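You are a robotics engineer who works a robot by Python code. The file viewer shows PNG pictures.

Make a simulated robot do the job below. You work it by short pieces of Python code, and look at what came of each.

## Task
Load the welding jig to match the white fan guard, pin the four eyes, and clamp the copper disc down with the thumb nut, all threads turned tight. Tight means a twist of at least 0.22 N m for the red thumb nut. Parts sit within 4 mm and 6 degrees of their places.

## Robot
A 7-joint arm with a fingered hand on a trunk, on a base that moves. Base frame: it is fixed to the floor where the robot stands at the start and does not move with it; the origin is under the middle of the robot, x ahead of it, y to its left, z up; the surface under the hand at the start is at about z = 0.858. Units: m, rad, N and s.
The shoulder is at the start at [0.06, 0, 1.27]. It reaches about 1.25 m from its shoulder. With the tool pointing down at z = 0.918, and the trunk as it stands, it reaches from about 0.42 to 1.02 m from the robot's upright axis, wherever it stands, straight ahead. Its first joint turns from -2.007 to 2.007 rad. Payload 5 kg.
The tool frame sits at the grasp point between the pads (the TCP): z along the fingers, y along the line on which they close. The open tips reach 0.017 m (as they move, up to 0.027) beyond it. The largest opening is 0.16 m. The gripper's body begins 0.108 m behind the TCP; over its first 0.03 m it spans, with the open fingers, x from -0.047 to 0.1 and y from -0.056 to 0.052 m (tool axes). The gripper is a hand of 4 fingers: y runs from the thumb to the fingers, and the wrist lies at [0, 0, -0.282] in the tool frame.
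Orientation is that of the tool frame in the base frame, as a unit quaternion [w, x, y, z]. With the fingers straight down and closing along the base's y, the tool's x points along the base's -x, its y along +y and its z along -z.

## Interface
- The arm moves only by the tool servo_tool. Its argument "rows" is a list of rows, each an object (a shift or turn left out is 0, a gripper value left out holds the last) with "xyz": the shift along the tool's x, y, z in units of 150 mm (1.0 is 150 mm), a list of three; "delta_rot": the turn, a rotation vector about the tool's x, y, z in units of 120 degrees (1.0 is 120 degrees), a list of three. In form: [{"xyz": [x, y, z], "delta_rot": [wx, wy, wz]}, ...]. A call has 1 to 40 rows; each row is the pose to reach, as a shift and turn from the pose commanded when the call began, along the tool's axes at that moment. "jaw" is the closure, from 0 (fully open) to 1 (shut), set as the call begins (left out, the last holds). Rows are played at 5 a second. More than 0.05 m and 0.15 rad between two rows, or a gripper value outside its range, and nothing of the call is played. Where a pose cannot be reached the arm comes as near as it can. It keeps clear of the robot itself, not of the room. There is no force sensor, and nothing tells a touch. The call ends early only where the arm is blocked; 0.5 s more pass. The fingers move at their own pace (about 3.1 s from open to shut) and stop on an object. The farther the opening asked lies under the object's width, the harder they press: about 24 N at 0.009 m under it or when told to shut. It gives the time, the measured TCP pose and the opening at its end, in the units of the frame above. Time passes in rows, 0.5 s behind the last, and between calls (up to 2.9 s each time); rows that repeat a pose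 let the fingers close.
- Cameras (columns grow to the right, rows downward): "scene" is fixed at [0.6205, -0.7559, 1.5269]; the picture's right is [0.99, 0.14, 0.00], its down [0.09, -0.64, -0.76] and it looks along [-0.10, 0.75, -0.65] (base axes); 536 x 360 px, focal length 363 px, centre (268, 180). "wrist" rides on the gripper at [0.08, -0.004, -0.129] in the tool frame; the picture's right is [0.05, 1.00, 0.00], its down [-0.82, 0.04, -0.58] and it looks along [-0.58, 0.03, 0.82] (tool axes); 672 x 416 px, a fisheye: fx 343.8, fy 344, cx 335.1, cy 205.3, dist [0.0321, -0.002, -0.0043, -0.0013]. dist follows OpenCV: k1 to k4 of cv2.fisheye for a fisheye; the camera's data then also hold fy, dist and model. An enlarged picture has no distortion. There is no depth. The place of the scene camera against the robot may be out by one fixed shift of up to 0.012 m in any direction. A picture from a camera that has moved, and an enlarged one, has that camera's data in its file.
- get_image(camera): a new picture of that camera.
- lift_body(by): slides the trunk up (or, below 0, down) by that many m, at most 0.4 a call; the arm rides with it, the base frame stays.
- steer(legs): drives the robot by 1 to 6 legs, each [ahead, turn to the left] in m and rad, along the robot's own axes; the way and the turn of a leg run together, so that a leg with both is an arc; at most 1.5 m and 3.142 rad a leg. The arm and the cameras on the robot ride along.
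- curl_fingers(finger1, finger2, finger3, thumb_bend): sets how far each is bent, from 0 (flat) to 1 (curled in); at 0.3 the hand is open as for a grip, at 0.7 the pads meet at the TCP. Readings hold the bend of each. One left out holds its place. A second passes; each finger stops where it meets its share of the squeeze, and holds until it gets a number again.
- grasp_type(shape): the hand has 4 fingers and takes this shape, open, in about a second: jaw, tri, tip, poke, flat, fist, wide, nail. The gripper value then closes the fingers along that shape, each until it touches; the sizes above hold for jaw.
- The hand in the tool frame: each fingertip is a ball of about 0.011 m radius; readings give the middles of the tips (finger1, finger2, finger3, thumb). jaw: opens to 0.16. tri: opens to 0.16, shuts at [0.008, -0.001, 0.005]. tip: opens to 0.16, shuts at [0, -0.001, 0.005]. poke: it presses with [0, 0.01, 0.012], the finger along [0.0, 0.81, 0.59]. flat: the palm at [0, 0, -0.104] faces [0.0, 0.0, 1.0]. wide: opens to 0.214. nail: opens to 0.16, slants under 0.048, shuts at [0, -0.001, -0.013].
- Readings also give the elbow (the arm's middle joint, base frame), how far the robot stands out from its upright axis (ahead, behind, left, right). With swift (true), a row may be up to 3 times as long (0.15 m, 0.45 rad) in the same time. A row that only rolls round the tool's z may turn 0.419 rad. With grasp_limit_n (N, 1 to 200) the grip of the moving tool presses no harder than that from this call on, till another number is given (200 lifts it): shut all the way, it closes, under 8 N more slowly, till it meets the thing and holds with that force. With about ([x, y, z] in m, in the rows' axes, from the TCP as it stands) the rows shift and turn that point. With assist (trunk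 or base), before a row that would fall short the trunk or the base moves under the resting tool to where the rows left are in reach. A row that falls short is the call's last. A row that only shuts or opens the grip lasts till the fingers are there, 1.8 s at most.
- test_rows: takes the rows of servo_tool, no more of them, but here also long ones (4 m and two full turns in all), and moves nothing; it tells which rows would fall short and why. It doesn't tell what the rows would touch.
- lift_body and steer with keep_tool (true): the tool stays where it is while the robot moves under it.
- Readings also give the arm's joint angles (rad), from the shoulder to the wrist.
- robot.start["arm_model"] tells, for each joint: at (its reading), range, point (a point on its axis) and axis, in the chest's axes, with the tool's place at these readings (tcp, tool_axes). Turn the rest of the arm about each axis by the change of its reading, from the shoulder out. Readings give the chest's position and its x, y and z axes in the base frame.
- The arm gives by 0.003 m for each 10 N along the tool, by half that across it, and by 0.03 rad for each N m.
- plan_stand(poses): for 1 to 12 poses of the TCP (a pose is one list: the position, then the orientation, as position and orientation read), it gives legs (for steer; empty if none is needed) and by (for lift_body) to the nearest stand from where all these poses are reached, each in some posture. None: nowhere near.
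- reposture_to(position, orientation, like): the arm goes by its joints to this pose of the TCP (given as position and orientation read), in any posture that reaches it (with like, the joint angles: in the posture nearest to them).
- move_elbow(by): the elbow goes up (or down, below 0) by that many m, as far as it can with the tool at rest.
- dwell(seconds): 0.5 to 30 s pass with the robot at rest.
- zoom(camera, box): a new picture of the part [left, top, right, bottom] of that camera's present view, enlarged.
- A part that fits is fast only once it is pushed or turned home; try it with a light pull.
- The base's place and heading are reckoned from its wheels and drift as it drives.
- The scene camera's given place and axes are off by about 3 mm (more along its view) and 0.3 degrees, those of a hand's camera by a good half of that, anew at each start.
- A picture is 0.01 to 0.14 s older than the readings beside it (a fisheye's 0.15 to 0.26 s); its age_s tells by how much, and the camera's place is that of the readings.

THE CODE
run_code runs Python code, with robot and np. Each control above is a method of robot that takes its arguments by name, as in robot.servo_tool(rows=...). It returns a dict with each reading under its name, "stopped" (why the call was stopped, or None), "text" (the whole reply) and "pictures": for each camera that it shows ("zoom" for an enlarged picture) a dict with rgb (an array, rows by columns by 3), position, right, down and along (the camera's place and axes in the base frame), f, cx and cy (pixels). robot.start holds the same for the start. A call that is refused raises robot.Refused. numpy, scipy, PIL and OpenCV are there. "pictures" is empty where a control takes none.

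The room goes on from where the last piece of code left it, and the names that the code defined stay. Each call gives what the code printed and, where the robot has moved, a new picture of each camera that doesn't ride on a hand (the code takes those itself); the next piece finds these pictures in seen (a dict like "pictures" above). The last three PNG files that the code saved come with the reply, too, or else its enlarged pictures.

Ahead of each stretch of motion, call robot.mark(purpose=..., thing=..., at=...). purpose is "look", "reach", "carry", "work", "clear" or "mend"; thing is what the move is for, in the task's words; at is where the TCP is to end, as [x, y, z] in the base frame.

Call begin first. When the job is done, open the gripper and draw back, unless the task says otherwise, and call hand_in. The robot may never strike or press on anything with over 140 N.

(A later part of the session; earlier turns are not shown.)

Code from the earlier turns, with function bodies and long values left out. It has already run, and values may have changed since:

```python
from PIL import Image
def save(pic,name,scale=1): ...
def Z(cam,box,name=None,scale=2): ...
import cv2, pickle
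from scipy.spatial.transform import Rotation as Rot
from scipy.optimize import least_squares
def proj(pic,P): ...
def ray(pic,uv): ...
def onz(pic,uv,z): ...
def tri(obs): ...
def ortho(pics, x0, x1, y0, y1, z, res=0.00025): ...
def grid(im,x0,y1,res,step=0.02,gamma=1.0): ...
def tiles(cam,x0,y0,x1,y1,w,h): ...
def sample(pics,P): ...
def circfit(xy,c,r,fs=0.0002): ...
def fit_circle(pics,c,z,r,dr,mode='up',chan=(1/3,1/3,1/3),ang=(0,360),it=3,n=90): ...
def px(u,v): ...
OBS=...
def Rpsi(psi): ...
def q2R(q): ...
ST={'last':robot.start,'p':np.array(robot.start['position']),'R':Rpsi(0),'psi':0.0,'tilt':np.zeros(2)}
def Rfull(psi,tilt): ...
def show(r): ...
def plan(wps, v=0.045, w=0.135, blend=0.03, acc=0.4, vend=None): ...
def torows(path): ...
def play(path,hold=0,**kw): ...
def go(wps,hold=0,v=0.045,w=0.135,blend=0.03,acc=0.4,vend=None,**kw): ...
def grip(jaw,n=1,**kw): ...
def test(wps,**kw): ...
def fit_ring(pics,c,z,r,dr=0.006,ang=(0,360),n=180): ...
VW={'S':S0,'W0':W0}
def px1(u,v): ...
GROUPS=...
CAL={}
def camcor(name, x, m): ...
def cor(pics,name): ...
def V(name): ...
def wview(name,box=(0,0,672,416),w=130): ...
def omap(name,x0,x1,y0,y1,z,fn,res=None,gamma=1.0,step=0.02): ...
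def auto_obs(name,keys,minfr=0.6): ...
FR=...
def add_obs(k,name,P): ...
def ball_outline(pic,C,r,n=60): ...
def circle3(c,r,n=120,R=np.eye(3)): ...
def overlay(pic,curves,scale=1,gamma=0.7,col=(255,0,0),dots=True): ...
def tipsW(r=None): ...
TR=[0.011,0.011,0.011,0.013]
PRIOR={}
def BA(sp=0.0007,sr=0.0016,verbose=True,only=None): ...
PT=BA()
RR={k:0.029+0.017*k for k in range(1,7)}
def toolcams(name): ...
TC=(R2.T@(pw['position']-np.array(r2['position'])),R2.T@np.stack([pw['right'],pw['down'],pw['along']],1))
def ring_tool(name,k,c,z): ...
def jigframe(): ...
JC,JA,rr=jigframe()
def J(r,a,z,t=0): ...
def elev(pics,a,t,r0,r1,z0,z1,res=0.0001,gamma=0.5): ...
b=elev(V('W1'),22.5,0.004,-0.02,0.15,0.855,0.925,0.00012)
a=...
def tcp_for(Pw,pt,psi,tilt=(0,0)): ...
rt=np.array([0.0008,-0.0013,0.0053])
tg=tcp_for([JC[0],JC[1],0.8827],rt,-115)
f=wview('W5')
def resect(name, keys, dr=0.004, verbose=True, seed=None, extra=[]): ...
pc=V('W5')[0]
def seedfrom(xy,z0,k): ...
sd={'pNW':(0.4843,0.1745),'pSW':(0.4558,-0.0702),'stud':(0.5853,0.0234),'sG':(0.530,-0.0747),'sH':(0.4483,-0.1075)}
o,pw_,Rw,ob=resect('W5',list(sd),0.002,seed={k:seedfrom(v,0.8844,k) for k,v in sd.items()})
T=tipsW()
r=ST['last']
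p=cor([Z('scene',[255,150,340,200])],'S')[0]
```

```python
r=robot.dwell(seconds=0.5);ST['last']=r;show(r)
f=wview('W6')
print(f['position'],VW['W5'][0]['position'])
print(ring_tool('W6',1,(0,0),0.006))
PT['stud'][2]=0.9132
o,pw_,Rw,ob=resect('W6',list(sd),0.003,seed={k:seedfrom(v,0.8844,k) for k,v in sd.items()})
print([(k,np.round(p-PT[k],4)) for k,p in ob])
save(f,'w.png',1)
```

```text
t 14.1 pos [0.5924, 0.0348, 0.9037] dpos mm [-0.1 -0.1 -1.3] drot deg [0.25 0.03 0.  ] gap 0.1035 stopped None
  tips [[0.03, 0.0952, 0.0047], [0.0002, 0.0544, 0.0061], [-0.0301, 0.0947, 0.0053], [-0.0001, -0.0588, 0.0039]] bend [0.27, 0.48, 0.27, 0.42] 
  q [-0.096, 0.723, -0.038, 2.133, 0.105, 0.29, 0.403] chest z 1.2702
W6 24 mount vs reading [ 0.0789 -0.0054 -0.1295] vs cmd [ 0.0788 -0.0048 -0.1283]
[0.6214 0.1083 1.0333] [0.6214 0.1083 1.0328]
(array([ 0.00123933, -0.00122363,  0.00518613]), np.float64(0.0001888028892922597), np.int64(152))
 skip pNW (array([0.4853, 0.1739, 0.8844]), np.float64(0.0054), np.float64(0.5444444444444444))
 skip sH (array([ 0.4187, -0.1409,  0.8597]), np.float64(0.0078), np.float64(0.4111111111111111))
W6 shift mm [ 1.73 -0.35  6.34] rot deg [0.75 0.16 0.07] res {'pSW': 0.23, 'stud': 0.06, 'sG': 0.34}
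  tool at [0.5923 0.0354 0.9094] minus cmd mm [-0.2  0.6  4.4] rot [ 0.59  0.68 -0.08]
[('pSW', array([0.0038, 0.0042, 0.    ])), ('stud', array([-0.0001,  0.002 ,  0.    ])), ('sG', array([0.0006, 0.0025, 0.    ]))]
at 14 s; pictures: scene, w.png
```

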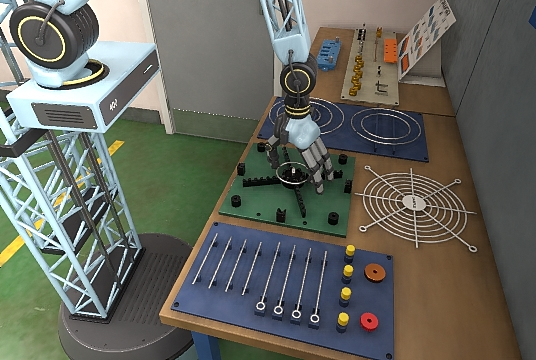

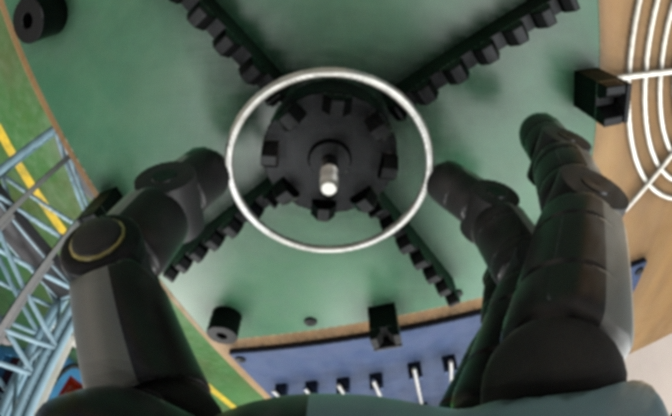

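```python
SIG={'W0':(0.003,0.005),'W1':(0.004,0.008),'W2':(0.002,0.005),'W3':(0.004,0.005),'W6':(0.002,0.005)}
RADOBS=[]
def BA(verbose=True,only=None):
    views=sorted({v for _,v,_ in OBS});names=sorted({k for k,_,_ in OBS})
    P0=np.array([PT[n] if n in PT else np.mean([p for k,v,p in OBS if k==n],0) for n in names])
    nv=len(views)
    vi=np.array([views.index(v) for _,v,_ in OBS]);ni=np.array([names.index(k) for k,_,_ in OBS])
    C0=np.array([VW[v][0]['position'] for v in views])
    D0=np.array([p for _,_,p in OBS])-C0[vi];D0/=np.linalg.norm(D0,axis=1)[:,None]
    sg=np.array([0.0005 if k[0]=='T' else 0.00025 for k,_,_ in OBS])[:,None]
    gi=[[names.index(n) for n in g if n in names] for g in GROUPS];gi=[g for g in gi if len(g)>1]
    pi=[names.index(n) for n in ('pNE','pNW','pSW','pSE')]
    def f(x):
        m=x[:6];xv=x[6:6+6*nv].reshape(nv,6);P=x[6+6*nv:].reshape(-1,3)
        cc=[camcor(v,xv[i],m) for i,v in enumerate(views)]
        Rs=np.array([c[0] for c in cc]);Cs=C0+np.array([c[1] for c in cc])
        D=np.einsum('nij,nj->ni',Rs[vi],D0)
        out=[(np.cross(P[ni]-Cs[vi],D)/sg).ravel(),(m[:3]-np.array([-1.3,1.2,1.2])*1e-3)/0.001,m[3:]/0.003]
        for i,v in enumerate(views):
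            sp,sr=SIG.get(v,(0.002,0.005))
            out+= [xv[i,:3]/0.008,xv[i,3:]/0.005] if v=='S' else [xv[i,:3]/sp,xv[i,3:]/sr]
        for g in gi: out.append((P[g,2]-P[g,2].mean())/0.0001)
        for n,(p,s_) in PRIOR.items(): out.append((P[names.index(n)]-p)/s_)
        out.append((P[:,2]-P0[:,2])/0.1)
        c=P[pi].mean(0);out.append((np.linalg.norm(P[pi]-c,axis=1)-0.18)/0.0001)
        if 'stud' in names: out.append((P[names.index('stud')]-c)[:2]/0.0001)
        for n,v,ratio,R_ in RADOBS: out.append([(ratio*(Cs[views.index(v),2]-P[names.index(n),2])-R_)/0.00015])
        return np.concatenate(out)
    s=least_squares(f,np.r_[np.zeros(6+6*nv),P0.ravel()],loss='soft_l1',f_scale=2.0,x_scale=0.001)
    x=s.x;m=x[:6];xv=x[6:6+6*nv].reshape(nv,6);P=x[6+6*nv:].reshape(-1,3)
    cov=np.linalg.inv(s.jac.T@s.jac);sd_=np.sqrt(np.diag(cov))
    CAL['m']=m
    for i,v in enumerate(views): CAL[v]=camcor(v,xv[i],m)
    out=dict(PT);out.update({n:P[i] for i,n in enumerate(names)})
    if verbose:
        print('mount',np.round(m[:3]*1e3,2),np.round(np.degrees(m[3:]),3))
        for i,v in enumerate(views): print(v,np.round(xv[i,:3]*1e3,2),np.round(np.degrees(xv[i,3:]),3))
        e=np.linalg.norm(f(x)[:3*len(OBS)].reshape(-1,3)*sg,axis=1)*1e3
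        print('res mm median',np.round(np.median(e),2),[(OBS[i][0],OBS[i][1],float(round(e[i],2))) for i in np.argsort(-e)[:6]])
        for i,n in enumerate(names):
            if only is None or n in only: print(n,np.round(P[i],4),np.round(sd_[6+6*nv+3*i:][:3]*1e3,1))
    return out
for k,p_ in ob: add_obs(k,'W6',p_)
b=fit_circle(V('W6'),(0.4843,0.1745),0.8844,0.0045,0.0012,'up');print(b);add_obs('pNW','W6',b[0])
b=fit_circle(V('W6'),(0.4843,0.1745),0.8844,0.012,0.0015,'abs');print(b)
for v in ('S','W0','W1'):
    b=fit_circle(V(v),PT['stud'],0.9132,0.0031,0.001,'abs');print(v,b)
for k in (1,3,5):
    for v in ('W2','W3'):
        a=fit_ring(V(v),PT['R%d'%k],PT['R1'][2],RR[k],0.008);add_obs('R%d'%k,v,a[0]);RADOBS.append(('R%d'%k,v,a[1]/(V(v)[0]['position'][2]-a[0][2]),RR[k]))
auto_obs('W3',['sD','e1'])
for k in PRIOR: PRIOR[k]=(PRIOR[k][0],0.003)
ims=[ortho(V(v),JC[0]-0.015,JC[0]+0.015,JC[1]-0.015,JC[1]+0.015,0.9132,0.0001) for v in ('S','W0','W1','W6')]
Image.fromarray(np.hstack(ims)).save('z1.png')
```

```text
(array([0.48469236, 0.17481047, 0.8844    ]), np.float64(0.004526957065841136), np.float64(0.00035732066415120316), np.float64(0.5111111111111111))
(array([0.48562365, 0.17375121, 0.8844    ]), np.float64(0.012414160810689395), np.float64(0.0002916592413268297), np.float64(0.6111111111111112))
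S (array([0.59157918, 0.03583464, 0.9132    ]), np.float64(0.00302524920337493), np.float64(9.107211648143169e-05), np.float64(0.9555555555555556))
W0 (array([0.5915115 , 0.03617378, 0.9132    ]), np.float64(0.0029912462757633565), np.float64(1.8117306927454592e-06), np.float64(0.9666666666666667))
W1 (array([0.59158422, 0.03637995, 0.9132    ]), np.float64(0.0030856609100498402), np.float64(3.3541603304406645e-06), np.float64(1.0))
sD [0.986  0.2111 0.8595] 0.0066 0.71 d mm [-2.9  3.9]
e1 [0.8072 0.1432 0.8572] 0.0084 0.94 d mm [-0.1  3.9]
at 14 s; pictures: z1.png
```

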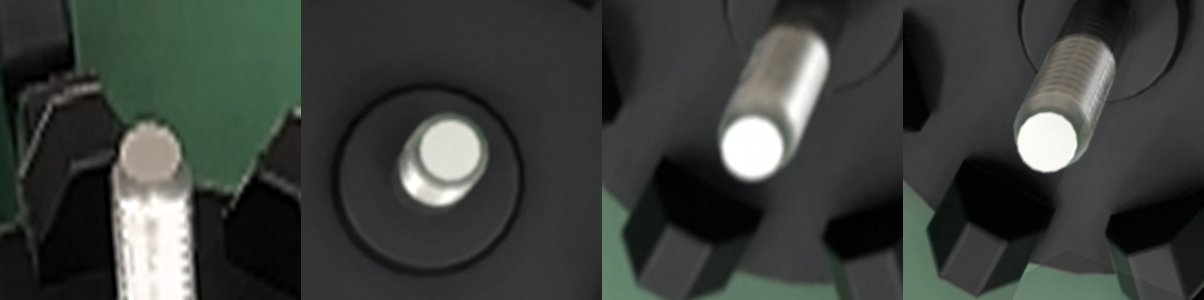

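```python
for v in ('S','W0','W1','W6'):
    c=PT['stud']+(np.array([-0.0006,0.0009,0]) if v=='W6' else 0)
    b=fit_circle(V(v),c,0.9132,0.0030,0.0007,'abs',it=1);print(v,b);add_obs('stud',v,b[0])
PT=BA()
JC,JA,rr=jigframe();print(JC,JA,rr)
omap('W6',0.39,0.79,-0.17,0.23,JC[2],'o2.png',gamma=0.7)
```

```text
S (array([0.59157986, 0.03587325, 0.9132    ]), np.float64(0.003013969680907392), np.float64(6.959831347024773e-05), np.float64(1.0))
W0 (array([0.59151098, 0.03618718, 0.9132    ]), np.float64(0.002984622095172844), np.float64(1.9062512157059413e-05), np.float64(1.0))
W1 (array([0.59159386, 0.03637009, 0.9132    ]), np.float64(0.0030885597497491485), np.float64(2.115641867891341e-05), np.float64(1.0))
W6 (array([0.59096442, 0.03696138, 0.9132    ]), np.float64(0.0029913966854889867), np.float64(1.7416101296404557e-05), np.float64(1.0))
mount [-1.2   1.4   1.11] [ 0.008 -0.097  0.005]
S [4.64 3.34 2.9 ] [ 0.362 -0.006 -0.143]
W0 [-0.98 -0.01  0.03] [ 0.139  0.089 -0.075]
W1 [ 0.   -0.73 -2.02] [-0.306 -0.273  0.16 ]
W2 [-0.37 -0.17 -0.8 ] [-0.115 -0.107 -0.172]
W3 [ 0.15 -1.56  1.04] [-0.085 -0.222 -0.035]
W6 [1.45 0.16 1.46] [0.188 0.782 0.214]
res mm median 0.06 [('pSW', 'W6', 0.36), ('stud', 'W6', 0.35), ('sD', 'W3', 0.29), ('e1', 'W1', 0.25), ('pNW', 'W6', 0.24), ('sD', 'W2', 0.23)]
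E1 [ 0.559  -0.3679  0.877 ] [1.9 1.4 1.3]
E2 [ 0.5948 -0.3721  0.877 ] [1.9 1.3 1.3]
E3 [ 0.6305 -0.3763  0.877 ] [2.  1.3 1.3]
E4 [ 0.6662 -0.3804  0.877 ] [2.  1.3 1.3]
R1 [0.8786 0.3485 0.8763] [1.1 1.2 1.2]
R2 [0.5946 0.3971 0.8763] [1.2 1.3 1.2]
R3 [0.8796 0.3565 0.8763] [1.1 1.2 1.2]
R4 [0.6015 0.3962 0.8763] [1.2 1.3 1.2]
R5 [0.88   0.3605 0.8763] [1.2 1.2 1.2]
R6 [0.6085 0.3954 0.8763] [1.2 1.3 1.2]
T3 [0.9997 0.3073 0.9588] [1.5 2.6 1.8]
Tf [0.9421 0.343  0.9367] [1.2 1.3 1.3]
Tt [0.8152 0.3589 0.9395] [1.2 1.2 1.3]
disc [ 0.7927 -0.2497  0.8698] [1.7 1.2 1.3]
e1 [0.8067 0.1392 0.8566] [1.2 1.2 1.2]
e2 [ 0.7774 -0.1136  0.8566] [1.5 1.2 1.2]
e3 [ 1.0299 -0.1428  0.8566] [1.5 1.4 1.2]
e4 [1.0595 0.1102 0.8566] [1.2 1.4 1.2]
nut [ 0.7705 -0.3691  0.8742] [1.9 1.3 1.3]
pNE [0.7319 0.1481 0.8838] [1.2 1.2 1.2]
pNW [0.4792 0.1775 0.8838] [1.2 1.4 1.2]
pSE [ 0.7026 -0.1048  0.8838] [1.4 1.2 1.2]
pSW [ 0.4499 -0.0756  0.8838] [1.4 1.4 1.2]
sA [0.6677 0.1784 0.8633] [1.1 1.2 1.2]
sB [ 0.6331 -0.1195  0.8633] [1.5 1.3 1.2]
sC [0.4616 0.2679 0.859 ] [1.2 1.5 1.2]
sD [0.9881 0.2069 0.859 ] [1.1 1.3 1.2]
sE [ 0.8303 -0.1978  0.8592] [1.6 1.2 1.2]
sF [ 0.8038 -0.4261  0.8592] [2.1 1.3 1.2]
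sG [ 0.5139 -0.1056  0.8633] [1.5 1.4 1.2]
sH [ 0.4133 -0.1493  0.8592] [1.5 1.5 1.2]
stud [0.5908 0.0363 0.9124] [1.3 1.3 1.2]
[0.59088012 0.03628651 0.88383387] -6.612827985055752 [0.17996427 0.18003991 0.18001207 0.17997927]
at 14 s; pictures: o2.png
```

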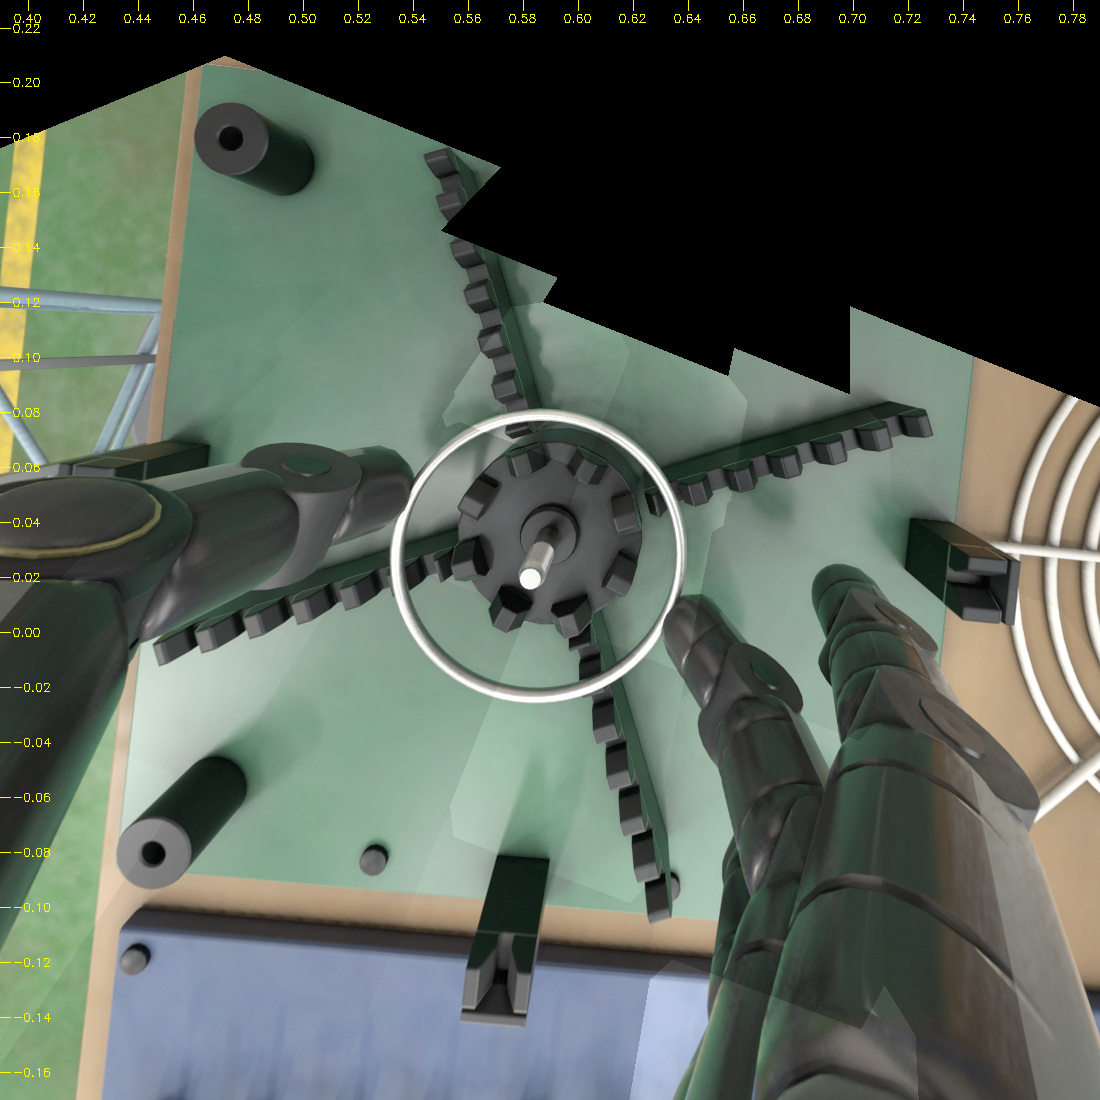

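```python
rows_=[]
for k in ('pNW','pSW','sG','stud'):
    P=PT[k];ims=[]
    for v in ('W5','W6'):
        for pics in (VW[v],VW[v+'f']):
            im=ortho(pics,P[0]-0.015,P[0]+0.015,P[1]-0.015,P[1]+0.015,P[2],0.0001);im=np.ascontiguousarray((255*(im/255.)**0.6).astype(np.uint8))
            cv2.drawMarker(im,(150,150),(255,0,0),0,20);ims.append(im)
    rows_.append(np.hstack(ims))
Image.fromarray(np.vstack(rows_)).save('z1.png')
print([t['age_s'] for t in VW['W5'][:3]],VW['W5f'][0]['age_s'],[t['age_s'] for t in VW['W6'][:3]])
```

```text
[0.242, 0.242, 0.242] 0.242 [0.254, 0.254, 0.254]
at 14 s; pictures: z1.png
```

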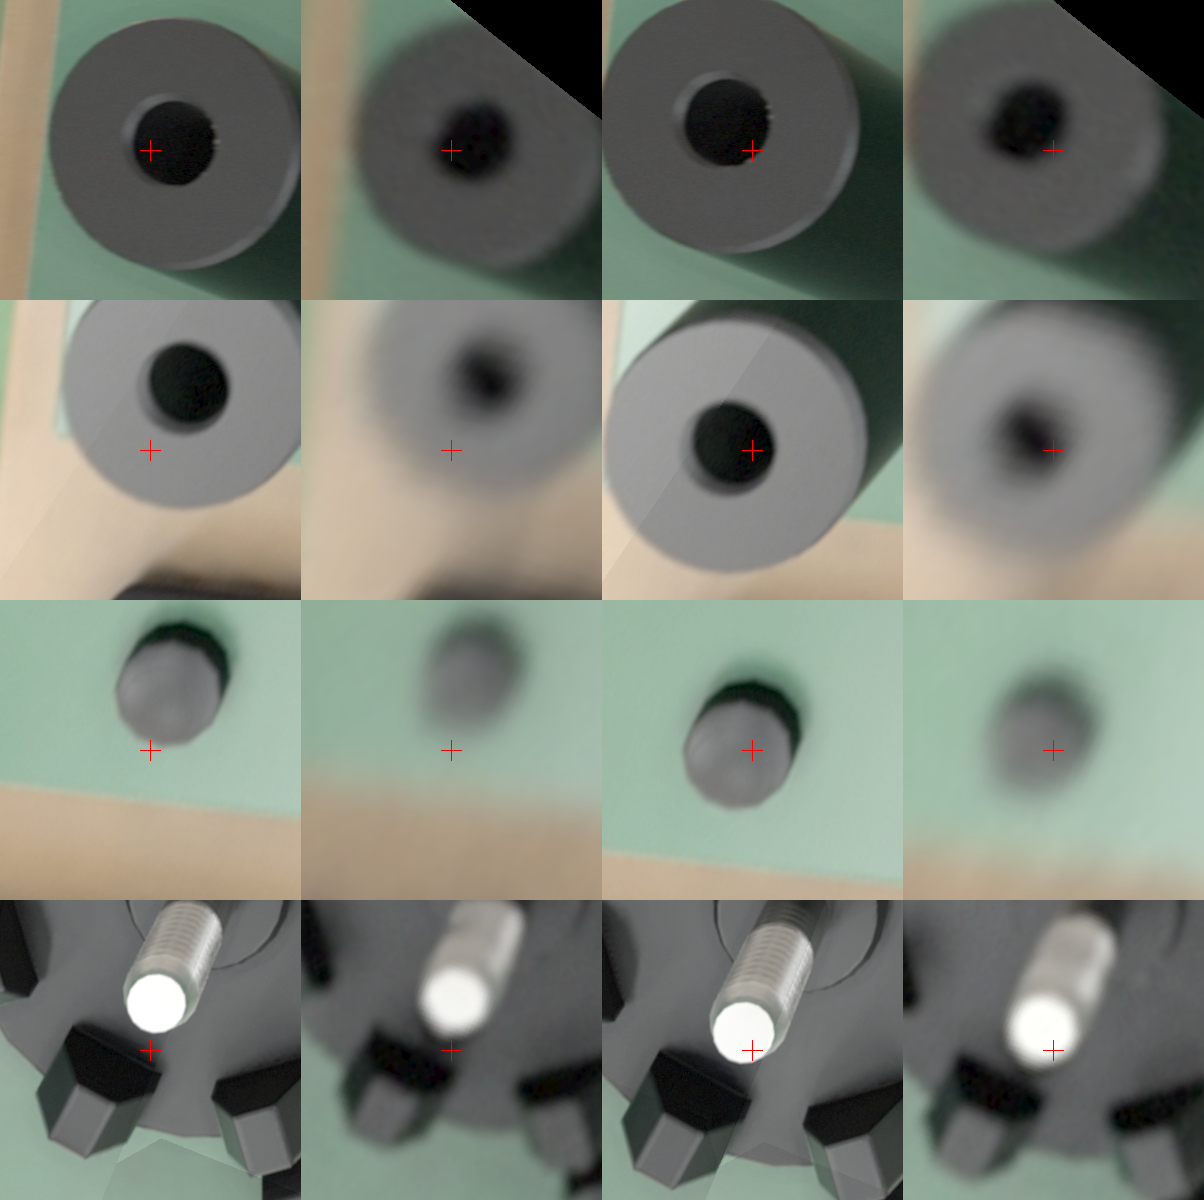

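```python
del CAL['W6']
OBS[:]=[o for o in OBS if o[1]!='W6' or o[0]=='stud']
for k,off,r,m in (('pNW',(-0.0027,0.0029),0.0045,'abs'),('pSW',(-0.0021,0.0005),0.0045,'abs'),('sG',(-0.0015,-0.0002),0.0054,'abs')):
    b=fit_circle(VW['W6'],PT[k][:2]+np.array(off),PT[k][2]+(0.0007 if k=='sG' else 0),r,0.0008,m,it=1);print(k,b)
    OBS.append((k,'W6',b[0]))
S1=tiles('scene',255,150,345,205,60,40)
a=fit_ring(cor(S1,'S'),JC,0.8985,0.046,0.005);print(a[:5])
add_obs('H1','S',a[0])
a=fit_ring(V('W6'),JC,0.8985,0.046,0.005);print(a[:5]);add_obs('H1','W6',a[0]);RADOBS.append(('H1','W6',a[1]/(V('W6')[0]['position'][2]-a[0][2]),0.046))
SIG={'W0':(0.001,0.002),'W1':(0.006,0.01),'W2':(0.004,0.006),'W3':(0.005,0.005),'W6':(0.0008,0.002)}
PT=BA()
JC,JA,rr=jigframe();print(JC,JA,rr)
```

```text
pNW (array([0.47666611, 0.18028511, 0.8838246 ]), np.float64(0.004351242362969331), np.float64(4.662460948213869e-05), np.float64(1.0))
pSW (array([ 0.44763428, -0.07544025,  0.88383957]), np.float64(0.0046355109671596395), np.float64(8.183338828496095e-05), np.float64(0.8222222222222222))
sG (array([ 0.51270015, -0.10537058,  0.8639733 ]), np.float64(0.005353380084386538), np.float64(5.6494418561595355e-05), np.float64(0.9666666666666667))
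(array([0.59155333, 0.03414671, 0.8985    ]), np.float64(0.04652340902659528), np.float64(0.0001960312928386658), np.int64(110), np.float64(0.00540740136363164))
(array([0.58995913, 0.03621288, 0.8985    ]), np.float64(0.04604367124728458), np.float64(0.00023190830522465747), np.int64(152), np.float64(0.00530534782874429))
mount [-1.18  1.87  1.23] [-0.047 -0.01   0.048]
S [5.98 3.98 3.2 ] [ 0.354 -0.002 -0.086]
W0 [-0.31  0.12  0.35] [0.067 0.011 0.019]
W1 [ 0.12 -0.31 -1.89] [-0.44  -0.279  0.247]
W2 [-0.83  0.29 -0.4 ] [-0.156 -0.057 -0.074]
W3 [-0.3  -1.05  1.44] [-0.134 -0.176  0.061]
W6 [ 0.31 -0.25 -0.23] [ 0.071  0.056 -0.053]
res mm median 0.07 [('H1', 'W6', 0.73), ('H1', 'S', 0.68), ('sD', 'W3', 0.31), ('stud', 'W6', 0.25), ('e4', 'S', 0.24), ('e1', 'W1', 0.24)]
E1 [ 0.56   -0.3674  0.8773] [1.3 0.9 1.1]
E2 [ 0.5957 -0.3716  0.8773] [1.3 0.8 1.1]
E3 [ 0.6314 -0.3757  0.8773] [1.3 0.8 1.1]
E4 [ 0.6671 -0.3798  0.8773] [1.3 0.8 1.1]
H1 [0.5914 0.036  0.8979] [0.8 0.8 1. ]
R1 [0.8787 0.3491 0.8765] [0.9 1.  1. ]
R2 [0.5948 0.3974 0.8766] [1.  0.9 1. ]
R3 [0.8797 0.3571 0.8766] [1. 1. 1.]
R4 [0.6017 0.3965 0.8766] [1.  0.9 1. ]
R5 [0.8801 0.3611 0.8766] [1. 1. 1.]
R6 [0.6086 0.3957 0.8766] [1.  0.9 1. ]
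T3 [0.9998 0.3076 0.9593] [1.4 2.6 1.7]
Tf [0.9422 0.3436 0.937 ] [1.  1.1 1.1]
Tt [0.8154 0.3594 0.9398] [1.  1.  1.1]
disc [ 0.7935 -0.249   0.87  ] [1.1 0.9 1.1]
e1 [0.8071 0.1399 0.8568] [0.7 0.8 1. ]
e2 [ 0.7781 -0.1129  0.8568] [0.9 0.8 1. ]
e3 [ 1.0306 -0.1419  0.8568] [1.  1.1 1. ]
e4 [1.0598 0.1111 0.8568] [0.8 1.2 1. ]
nut [ 0.7714 -0.3684  0.8745] [1.3 0.9 1.1]
pNE [0.7324 0.1487 0.884 ] [0.7 0.8 1. ]
pNW [0.4796 0.1778 0.884 ] [0.7 0.8 1. ]
pSE [ 0.7033 -0.1042  0.884 ] [0.8 0.7 1. ]
pSW [ 0.4505 -0.0752  0.884 ] [0.8 0.9 1. ]
sA [0.6681 0.1789 0.8635] [0.7 0.8 1. ]
sB [ 0.6338 -0.1189  0.8636] [0.9 0.8 1. ]
sC [0.4619 0.2682 0.8592] [0.9 0.9 1. ]
sD [0.9883 0.2076 0.8592] [0.8 1.1 1. ]
sE [ 0.831  -0.197   0.8595] [1.  0.9 1. ]
sF [ 0.8048 -0.4254  0.8595] [1.4 0.9 1. ]
sG [ 0.5146 -0.1053  0.8636] [0.8 0.8 1. ]
sH [ 0.414  -0.149   0.8595] [0.9 1.  1. ]
stud [0.5914 0.0368 0.9124] [0.7 0.7 1. ]
[0.59142212 0.03680388 0.88402087] -6.55655686764257 [0.17997026 0.18001337 0.1799976  0.17998793]
at 14 s; pictures: 247_zoom.png, 248_zoom.png, 249_zoom.png
```

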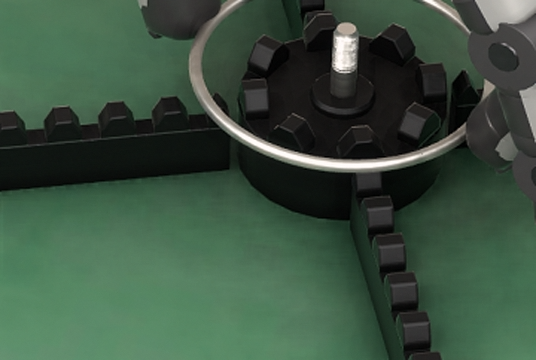

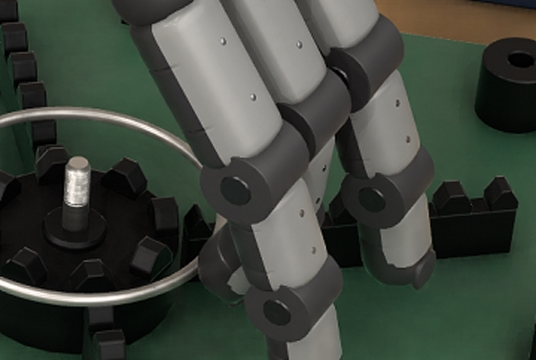

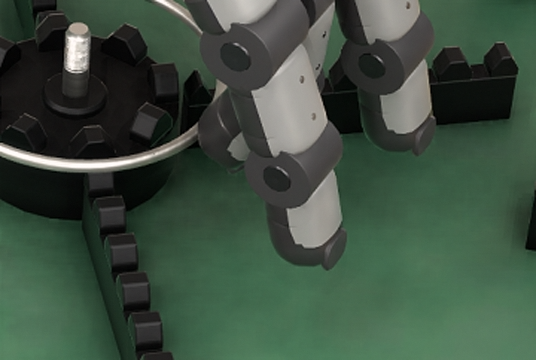

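```python
def settle(t=0.6):
    r=robot.dwell(seconds=t);ST['last']=r;print('settled',end=' ');show(r);return r
def JAW(gap,full=0.16): return float(np.clip(1-gap/full,0,1))
p0=ST['p'].copy()
go([(p0[0],p0[1]+0.0007,0.8893,-115)],v=0.006,hold=1)
robot.mark(purpose='clear',thing='smallest ring',at=[p0[0],p0[1],0.94])
grip(JAW(0.108),2)
z=Z('scene',[250,148,340,208],'z1.png',2)
omap('W0',0.45,0.77,0.24,0.56,0.8746,'o1.png',gamma=0.7)
```

```text
6 rows t 15.5 pos [0.5915, 0.0353, 0.8901] dpos mm [-1.  -0.3  0.8] drot deg [0.1  0.06 0.  ] gap 0.1035 stopped None
  tips [[0.03, 0.0952, 0.0047], [0.0002, 0.0544, 0.0061], [-0.0301, 0.0947, 0.0053], [-0.0001, -0.0588, 0.0039]] bend [0.27, 0.48, 0.27, 0.42] 
  q [-0.096, 0.752, -0.037, 2.128, 0.106, 0.264, 0.403] chest z 1.2703
2 rows t 16.3 pos [0.5915, 0.0354, 0.8896] dpos mm [-1.  -0.2  0.3] drot deg [0.19 0.12 0.  ] gap 0.1078 stopped None
  tips [[0.03, 0.0952, 0.0047], [-0.0001, 0.0566, 0.0053], [-0.0301, 0.0947, 0.0053], [-0.0002, -0.0612, 0.0041]] bend [0.27, 0.47, 0.27, 0.41] 
  q [-0.096, 0.754, -0.035, 2.128, 0.106, 0.264, 0.403] chest z 1.2702
at 16 s; pictures: scene, z1.png, o1.png
```

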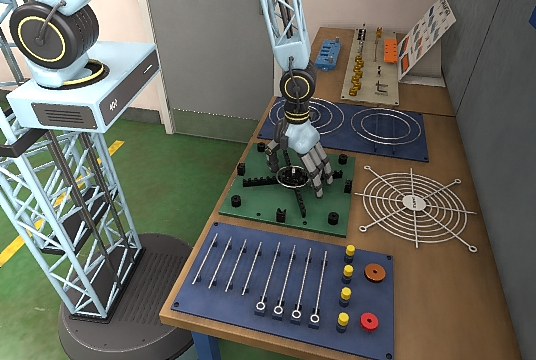

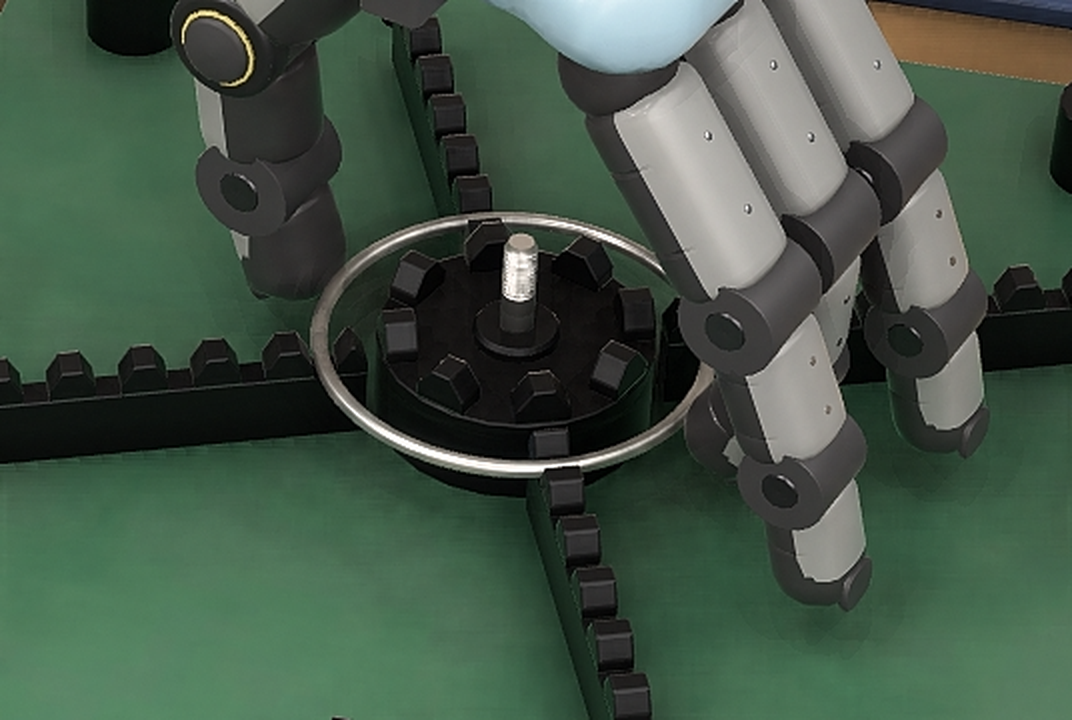

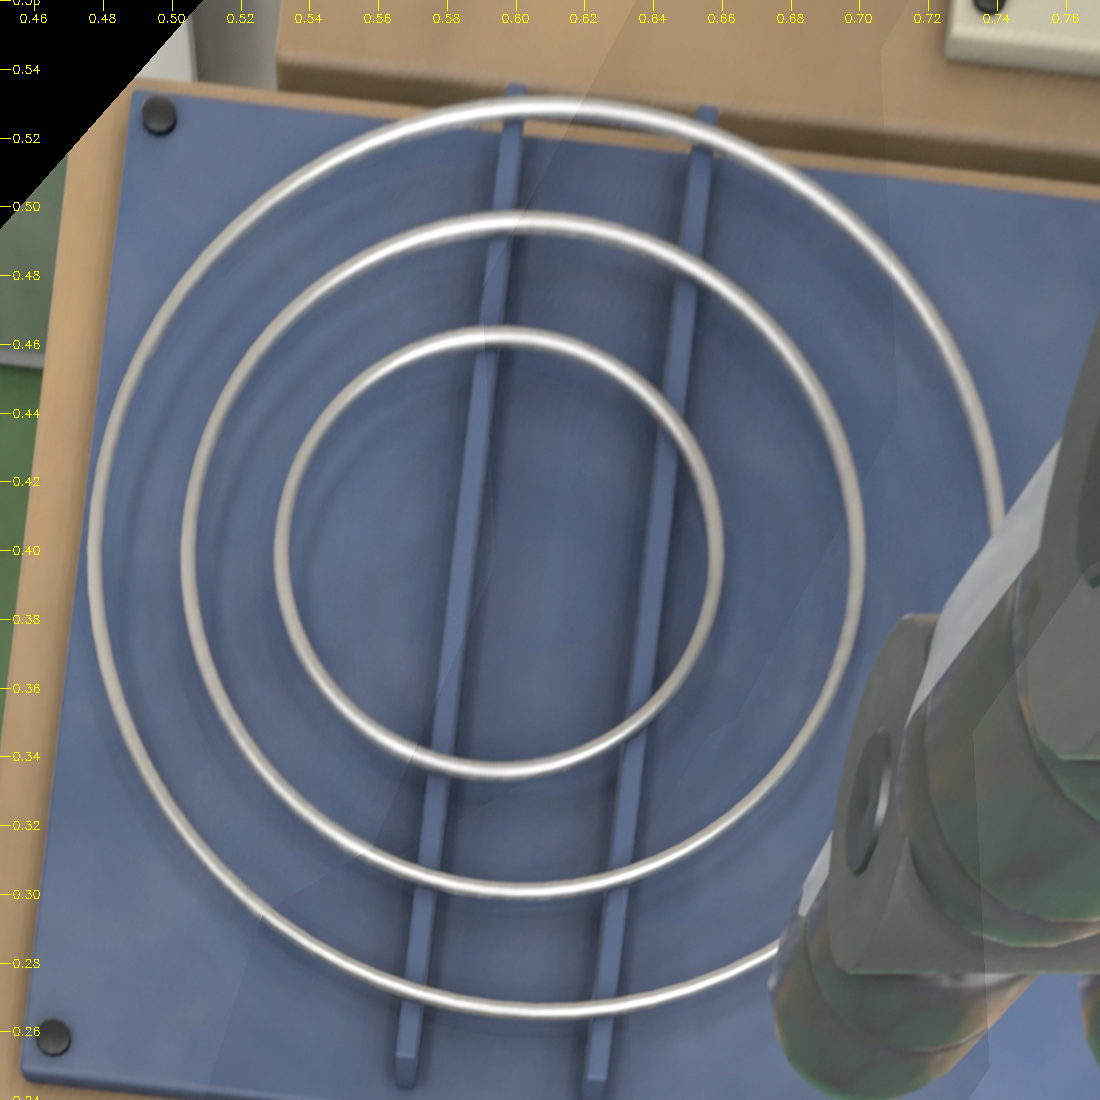

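```python
grip(JAW(0.134),2)
z=Z('scene',[250,148,340,208],'z1.png',2)
```

```text
2 rows t 17.7 pos [0.5916, 0.0354, 0.8896] dpos mm [-0.9 -0.2  0.3] drot deg [0.19 0.12 0.  ] gap 0.1352 stopped None
  tips [[0.0292, 0.1238, -0.0147], [-0.0002, 0.0777, 0.0061], [-0.0306, 0.1246, -0.0145], [-0.001, -0.0815, 0.0034]] bend [0.02, 0.37, 0.02, 0.36] 
  q [-0.094, 0.754, -0.035, 2.126, 0.108, 0.265, 0.401] chest z 1.2702
at 18 s; pictures: scene, z1.png
```

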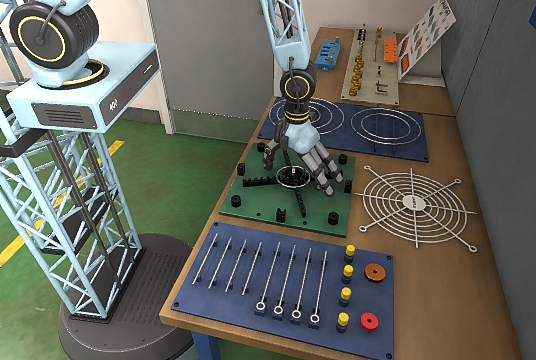

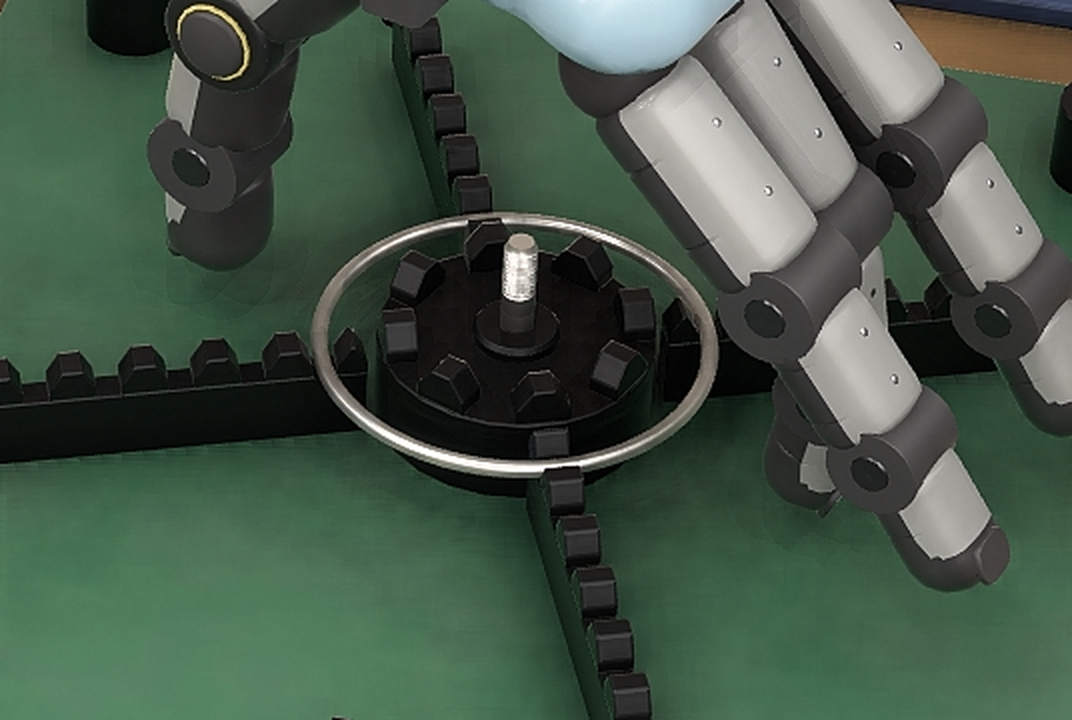

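```python
c=PT['R2'];p0=ST['p'].copy()
robot.mark(purpose='reach',thing='second ring',at=[c[0],c[1],0.883])
go([(p0[0],p0[1],0.95,-115),(c[0],c[1],0.95,-206),(c[0],c[1],0.915,-206)],vend=0.25,blend=0.035)
settle()
f=wview('W7');save(f,'w.png',1.5)
def ring_from(name,k,c,z):
    a=fit_ring(V(name),c,z,RR[k],0.008);C=V(name)[0]['position'];P=C+(a[0]-C)*RR[k]/a[1]
    print('ring',k,np.round(P,4),'n',a[3],'e',round(a[2]*1e3,2),'d mm',np.round((P-np.r_[c[:2],z])*1e3,1),'in tool',np.round(ring_tool(name,k,(ST['R'].T@(P-ST['p']))[:2],(ST['R'].T@(P-ST['p']))[2])[0],4));return P
for k in (2,4,6): ring_from('W7',k,PT['R%d'%k],0.8766)
```

```text
16 rows t 21.5 pos [0.5956, 0.3984, 0.9154] dpos mm [0.8 1.  0.4] drot deg [-0.33  0.08 -0.12] gap 0.1344 stopped None
  tips [[0.0292, 0.1238, -0.0147], [-0.0002, 0.0777, 0.0061], [-0.0306, 0.1246, -0.0145], [0.0, -0.0804, 0.0034]] bend [0.02, 0.37, 0.02, 0.36] 
  q [-1.0, 0.902, -0.485, 1.782, 0.665, 0.632, 2.142] chest z 1.2702
settled t 22.1 pos [0.5957, 0.3985, 0.9154] dpos mm [0.9 1.1 0.4] drot deg [-0.2   0.16 -0.12] gap 0.1344 stopped None
  tips [[0.0292, 0.1238, -0.0147], [-0.0002, 0.0777, 0.0061], [-0.0306, 0.1246, -0.0145], [0.0, -0.0804, 0.0034]] bend [0.02, 0.37, 0.02, 0.36] 
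  q [-0.998, 0.901, -0.485, 1.782, 0.665, 0.63, 2.14] chest z 1.2702
W7 24 mount vs reading [ 0.0805 -0.0023 -0.1298] vs cmd [ 0.0805 -0.0043 -0.1304]
ring 2 [0.596  0.3968 0.8781] n 180 e 0.08 d mm [ 1.2 -0.6  1.5] in tool [ 0.0002 -0.0007  0.0376]
ring 4 [0.603  0.3961 0.878 ] n 128 e 0.07 d mm [ 1.3 -0.4  1.4] in tool [ 0.0067 -0.0031  0.0378]
ring 6 [0.6102 0.3953 0.878 ] n 92 e 0.09 d mm [ 1.5 -0.4  1.4] in tool [ 0.0132 -0.0057  0.0378]
at 22 s; pictures: scene, w.png
```

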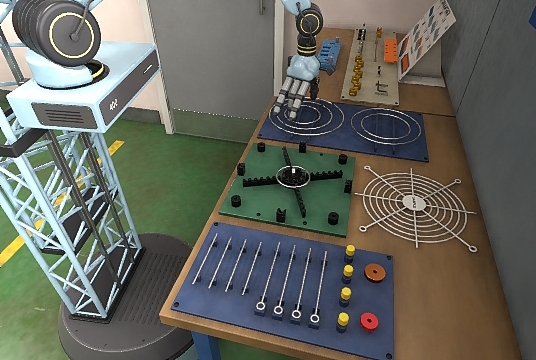

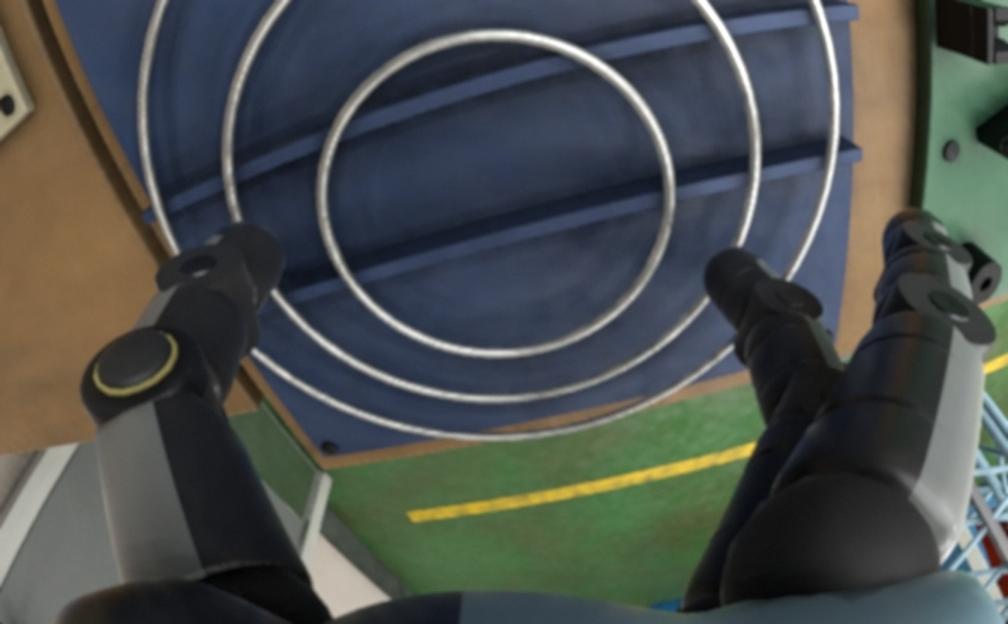

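```python
def rel(d,dpsi=0): 
    p=ST['p']+ST['R']@np.asarray(d,float);return (p[0],p[1],p[2],ST['psi']+dpsi,*ST['tilt'])
go([rel([0.0002,-0.0007,0.0321])],v=0.012,vend=0.25,hold=1)
grip(JAW(0.123),3,grasp_limit_n=10)
robot.mark(purpose='carry',thing='second ring',at=[JC[0],JC[1],0.888])
go([rel([0,0,-0.03])],v=0.014)
settle(0.5)
f=wview('W8',box=(130,20,540,320));save(f,'w.png',1.5)
print(ring_tool('W8',2,(0,0),0.006))
z=Z('scene',[262,85,352,145],'z1.png',2)
```

```text
6 rows t 23.3 pos [0.5958, 0.3989, 0.8823] dpos mm [ 0.5  1.  -0.6] drot deg [-0.33  0.08 -0.12] gap 0.1344 stopped None
  tips [[0.0292, 0.1238, -0.0147], [-0.0002, 0.0777, 0.0061], [-0.0306, 0.1246, -0.0145], [0.0, -0.0804, 0.0034]] bend [0.02, 0.37, 0.02, 0.36] 
  q [-0.977, 0.949, -0.454, 1.768, 0.689, 0.592, 2.122] chest z 1.2702
3 rows t 25.1 pos [0.5949, 0.3975, 0.8839] dpos mm [-0.4 -0.4  1. ] drot deg [-0.33  0.08 -0.12] gap 0.1243 stopped None
  tips [[0.0303, 0.104, -0.0001], [0.0003, 0.0716, 0.0053], [-0.0283, 0.1005, 0.0019], [0.0002, -0.0766, 0.0034]] bend [0.19, 0.39, 0.23, 0.39] 
  q [-0.977, 0.949, -0.456, 1.77, 0.689, 0.592, 2.122] chest z 1.2702
4 rows t 26.3 pos [0.5944, 0.397, 0.9126] dpos mm [-0.9 -0.9 -0.3] drot deg [-0.2   0.16 -0.12] gap 0.131 stopped None
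  tips [[0.0294, 0.0949, 0.0052], [0.0, 0.0711, 0.0073], [-0.0309, 0.0958, 0.003], [0.0004, -0.076, 0.0052]] bend [0.26, 0.39, 0.26, 0.36] 
  q [-0.995, 0.904, -0.482, 1.782, 0.667, 0.627, 2.138] chest z 1.2702
settled t 26.8 pos [0.5945, 0.3972, 0.9122] dpos mm [-0.8 -0.7 -0.7] drot deg [-0.2   0.16 -0.12] gap 0.131 stopped None
  tips [[0.0294, 0.0949, 0.0052], [0.0, 0.0711, 0.0073], [-0.03, 0.0943, 0.0036], [0.0004, -0.076, 0.0052]] bend [0.27, 0.39, 0.27, 0.36] 
  q [-0.997, 0.906, -0.482, 1.782, 0.667, 0.627, 2.14] chest z 1.2702
W8 12 mount vs reading [ 0.0809 -0.0055 -0.1295] vs cmd [ 0.0802 -0.0052 -0.129 ]
(array([ 3.68474778e-05, -1.61699569e-03,  5.40600169e-03]), np.float64(0.00019733994514607722), np.int64(171))
at 27 s; pictures: scene, w.png, z1.png
```

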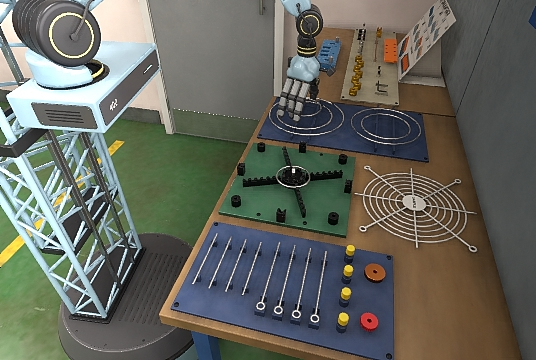

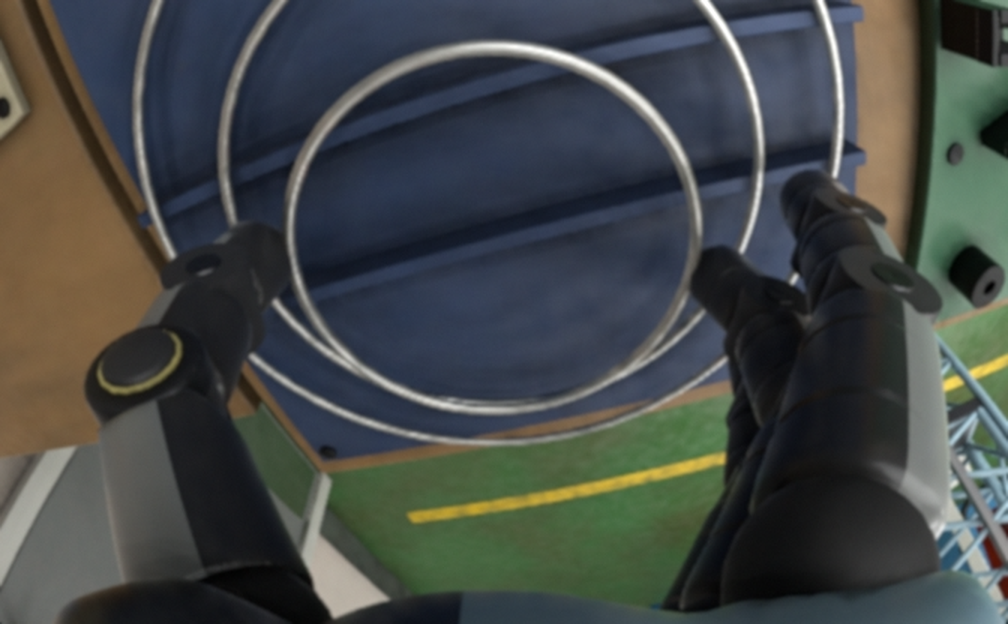

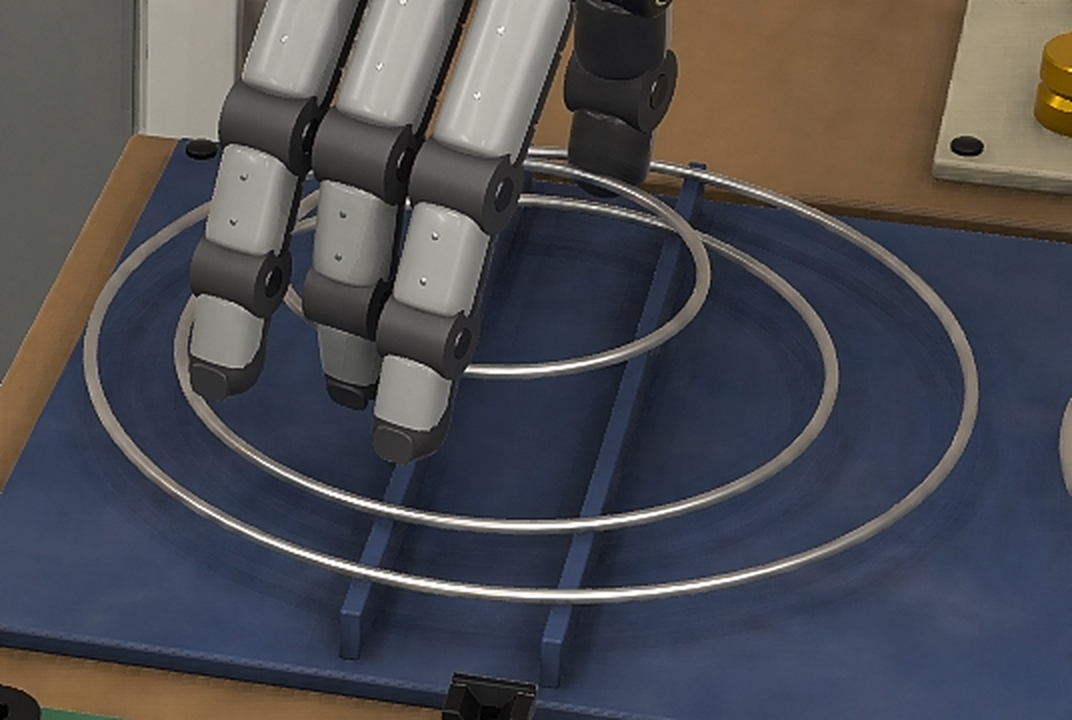

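```python
rt=np.array([0.0,-0.0016,0.0054]);p0=ST['p'].copy()
tg=tcp_for([JC[0],JC[1],0.8832],rt,-209);print(tg)
go([(p0[0],p0[1]-0.01,0.955,-206),(tg[0],tg[1],0.955,-209),(tg[0],tg[1],0.900,-209)],vend=0.25)
go([(tg[0],tg[1],tg[2]+0.0005,-209)],v=0.005,hold=1)
def ring_scene(k,c,z,box=None):
    pics=cor(tiles('scene',*(box or (235,140,355,220)),60,40),'S')
    a=fit_ring(pics,c,z,RR[k],0.006);print('ring',k,'in scene',np.round(a[0],4),'r',round(a[1],4),'n',a[3],'e',round(a[2]*1e3,2),'d mm',np.round((a[0][:2]-c[:2])*1e3,1));return a
ring_scene(1,JC,0.8823);ring_scene(2,JC,0.8823)
z=Z('scene',[245,145,345,212],'z1.png',2)
```

```text
[0.59064643 0.03540449 0.8886    ]
12 rows t 29.6 pos [0.5901, 0.0335, 0.9015] dpos mm [-0.5 -1.9  1.5] drot deg [-0.08  0.14  0.07] gap 0.131 stopped None
  tips [[0.0294, 0.0949, 0.0052], [0.0, 0.0711, 0.0073], [-0.03, 0.0943, 0.0036], [0.0004, -0.076, 0.0052]] bend [0.27, 0.39, 0.27, 0.36] 
  q [-0.365, 0.763, -0.351, 2.14, 0.735, 0.358, 1.482] chest z 1.2703
5 rows t 30.7 pos [0.5903, 0.0347, 0.8896] dpos mm [-0.3 -0.7  0.5] drot deg [0.06 0.22 0.07] gap 0.1309 stopped None
  tips [[0.0294, 0.0949, 0.0052], [-0.001, 0.0709, 0.0066], [-0.03, 0.0943, 0.0036], [0.0004, -0.076, 0.0052]] bend [0.27, 0.4, 0.27, 0.36] 
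  q [-0.346, 0.782, -0.326, 2.133, 0.749, 0.337, 1.466] chest z 1.2703
ring 1 in scene [0.5905 0.0379 0.8823] r 0.0465 n 99 e 0.09 d mm [-0.9  1.1]
ring 2 in scene [0.5896 0.038  0.8823] r 0.0642 n 101 e 0.12 d mm [-1.9  1.2]
at 31 s; pictures: scene, z1.png
```

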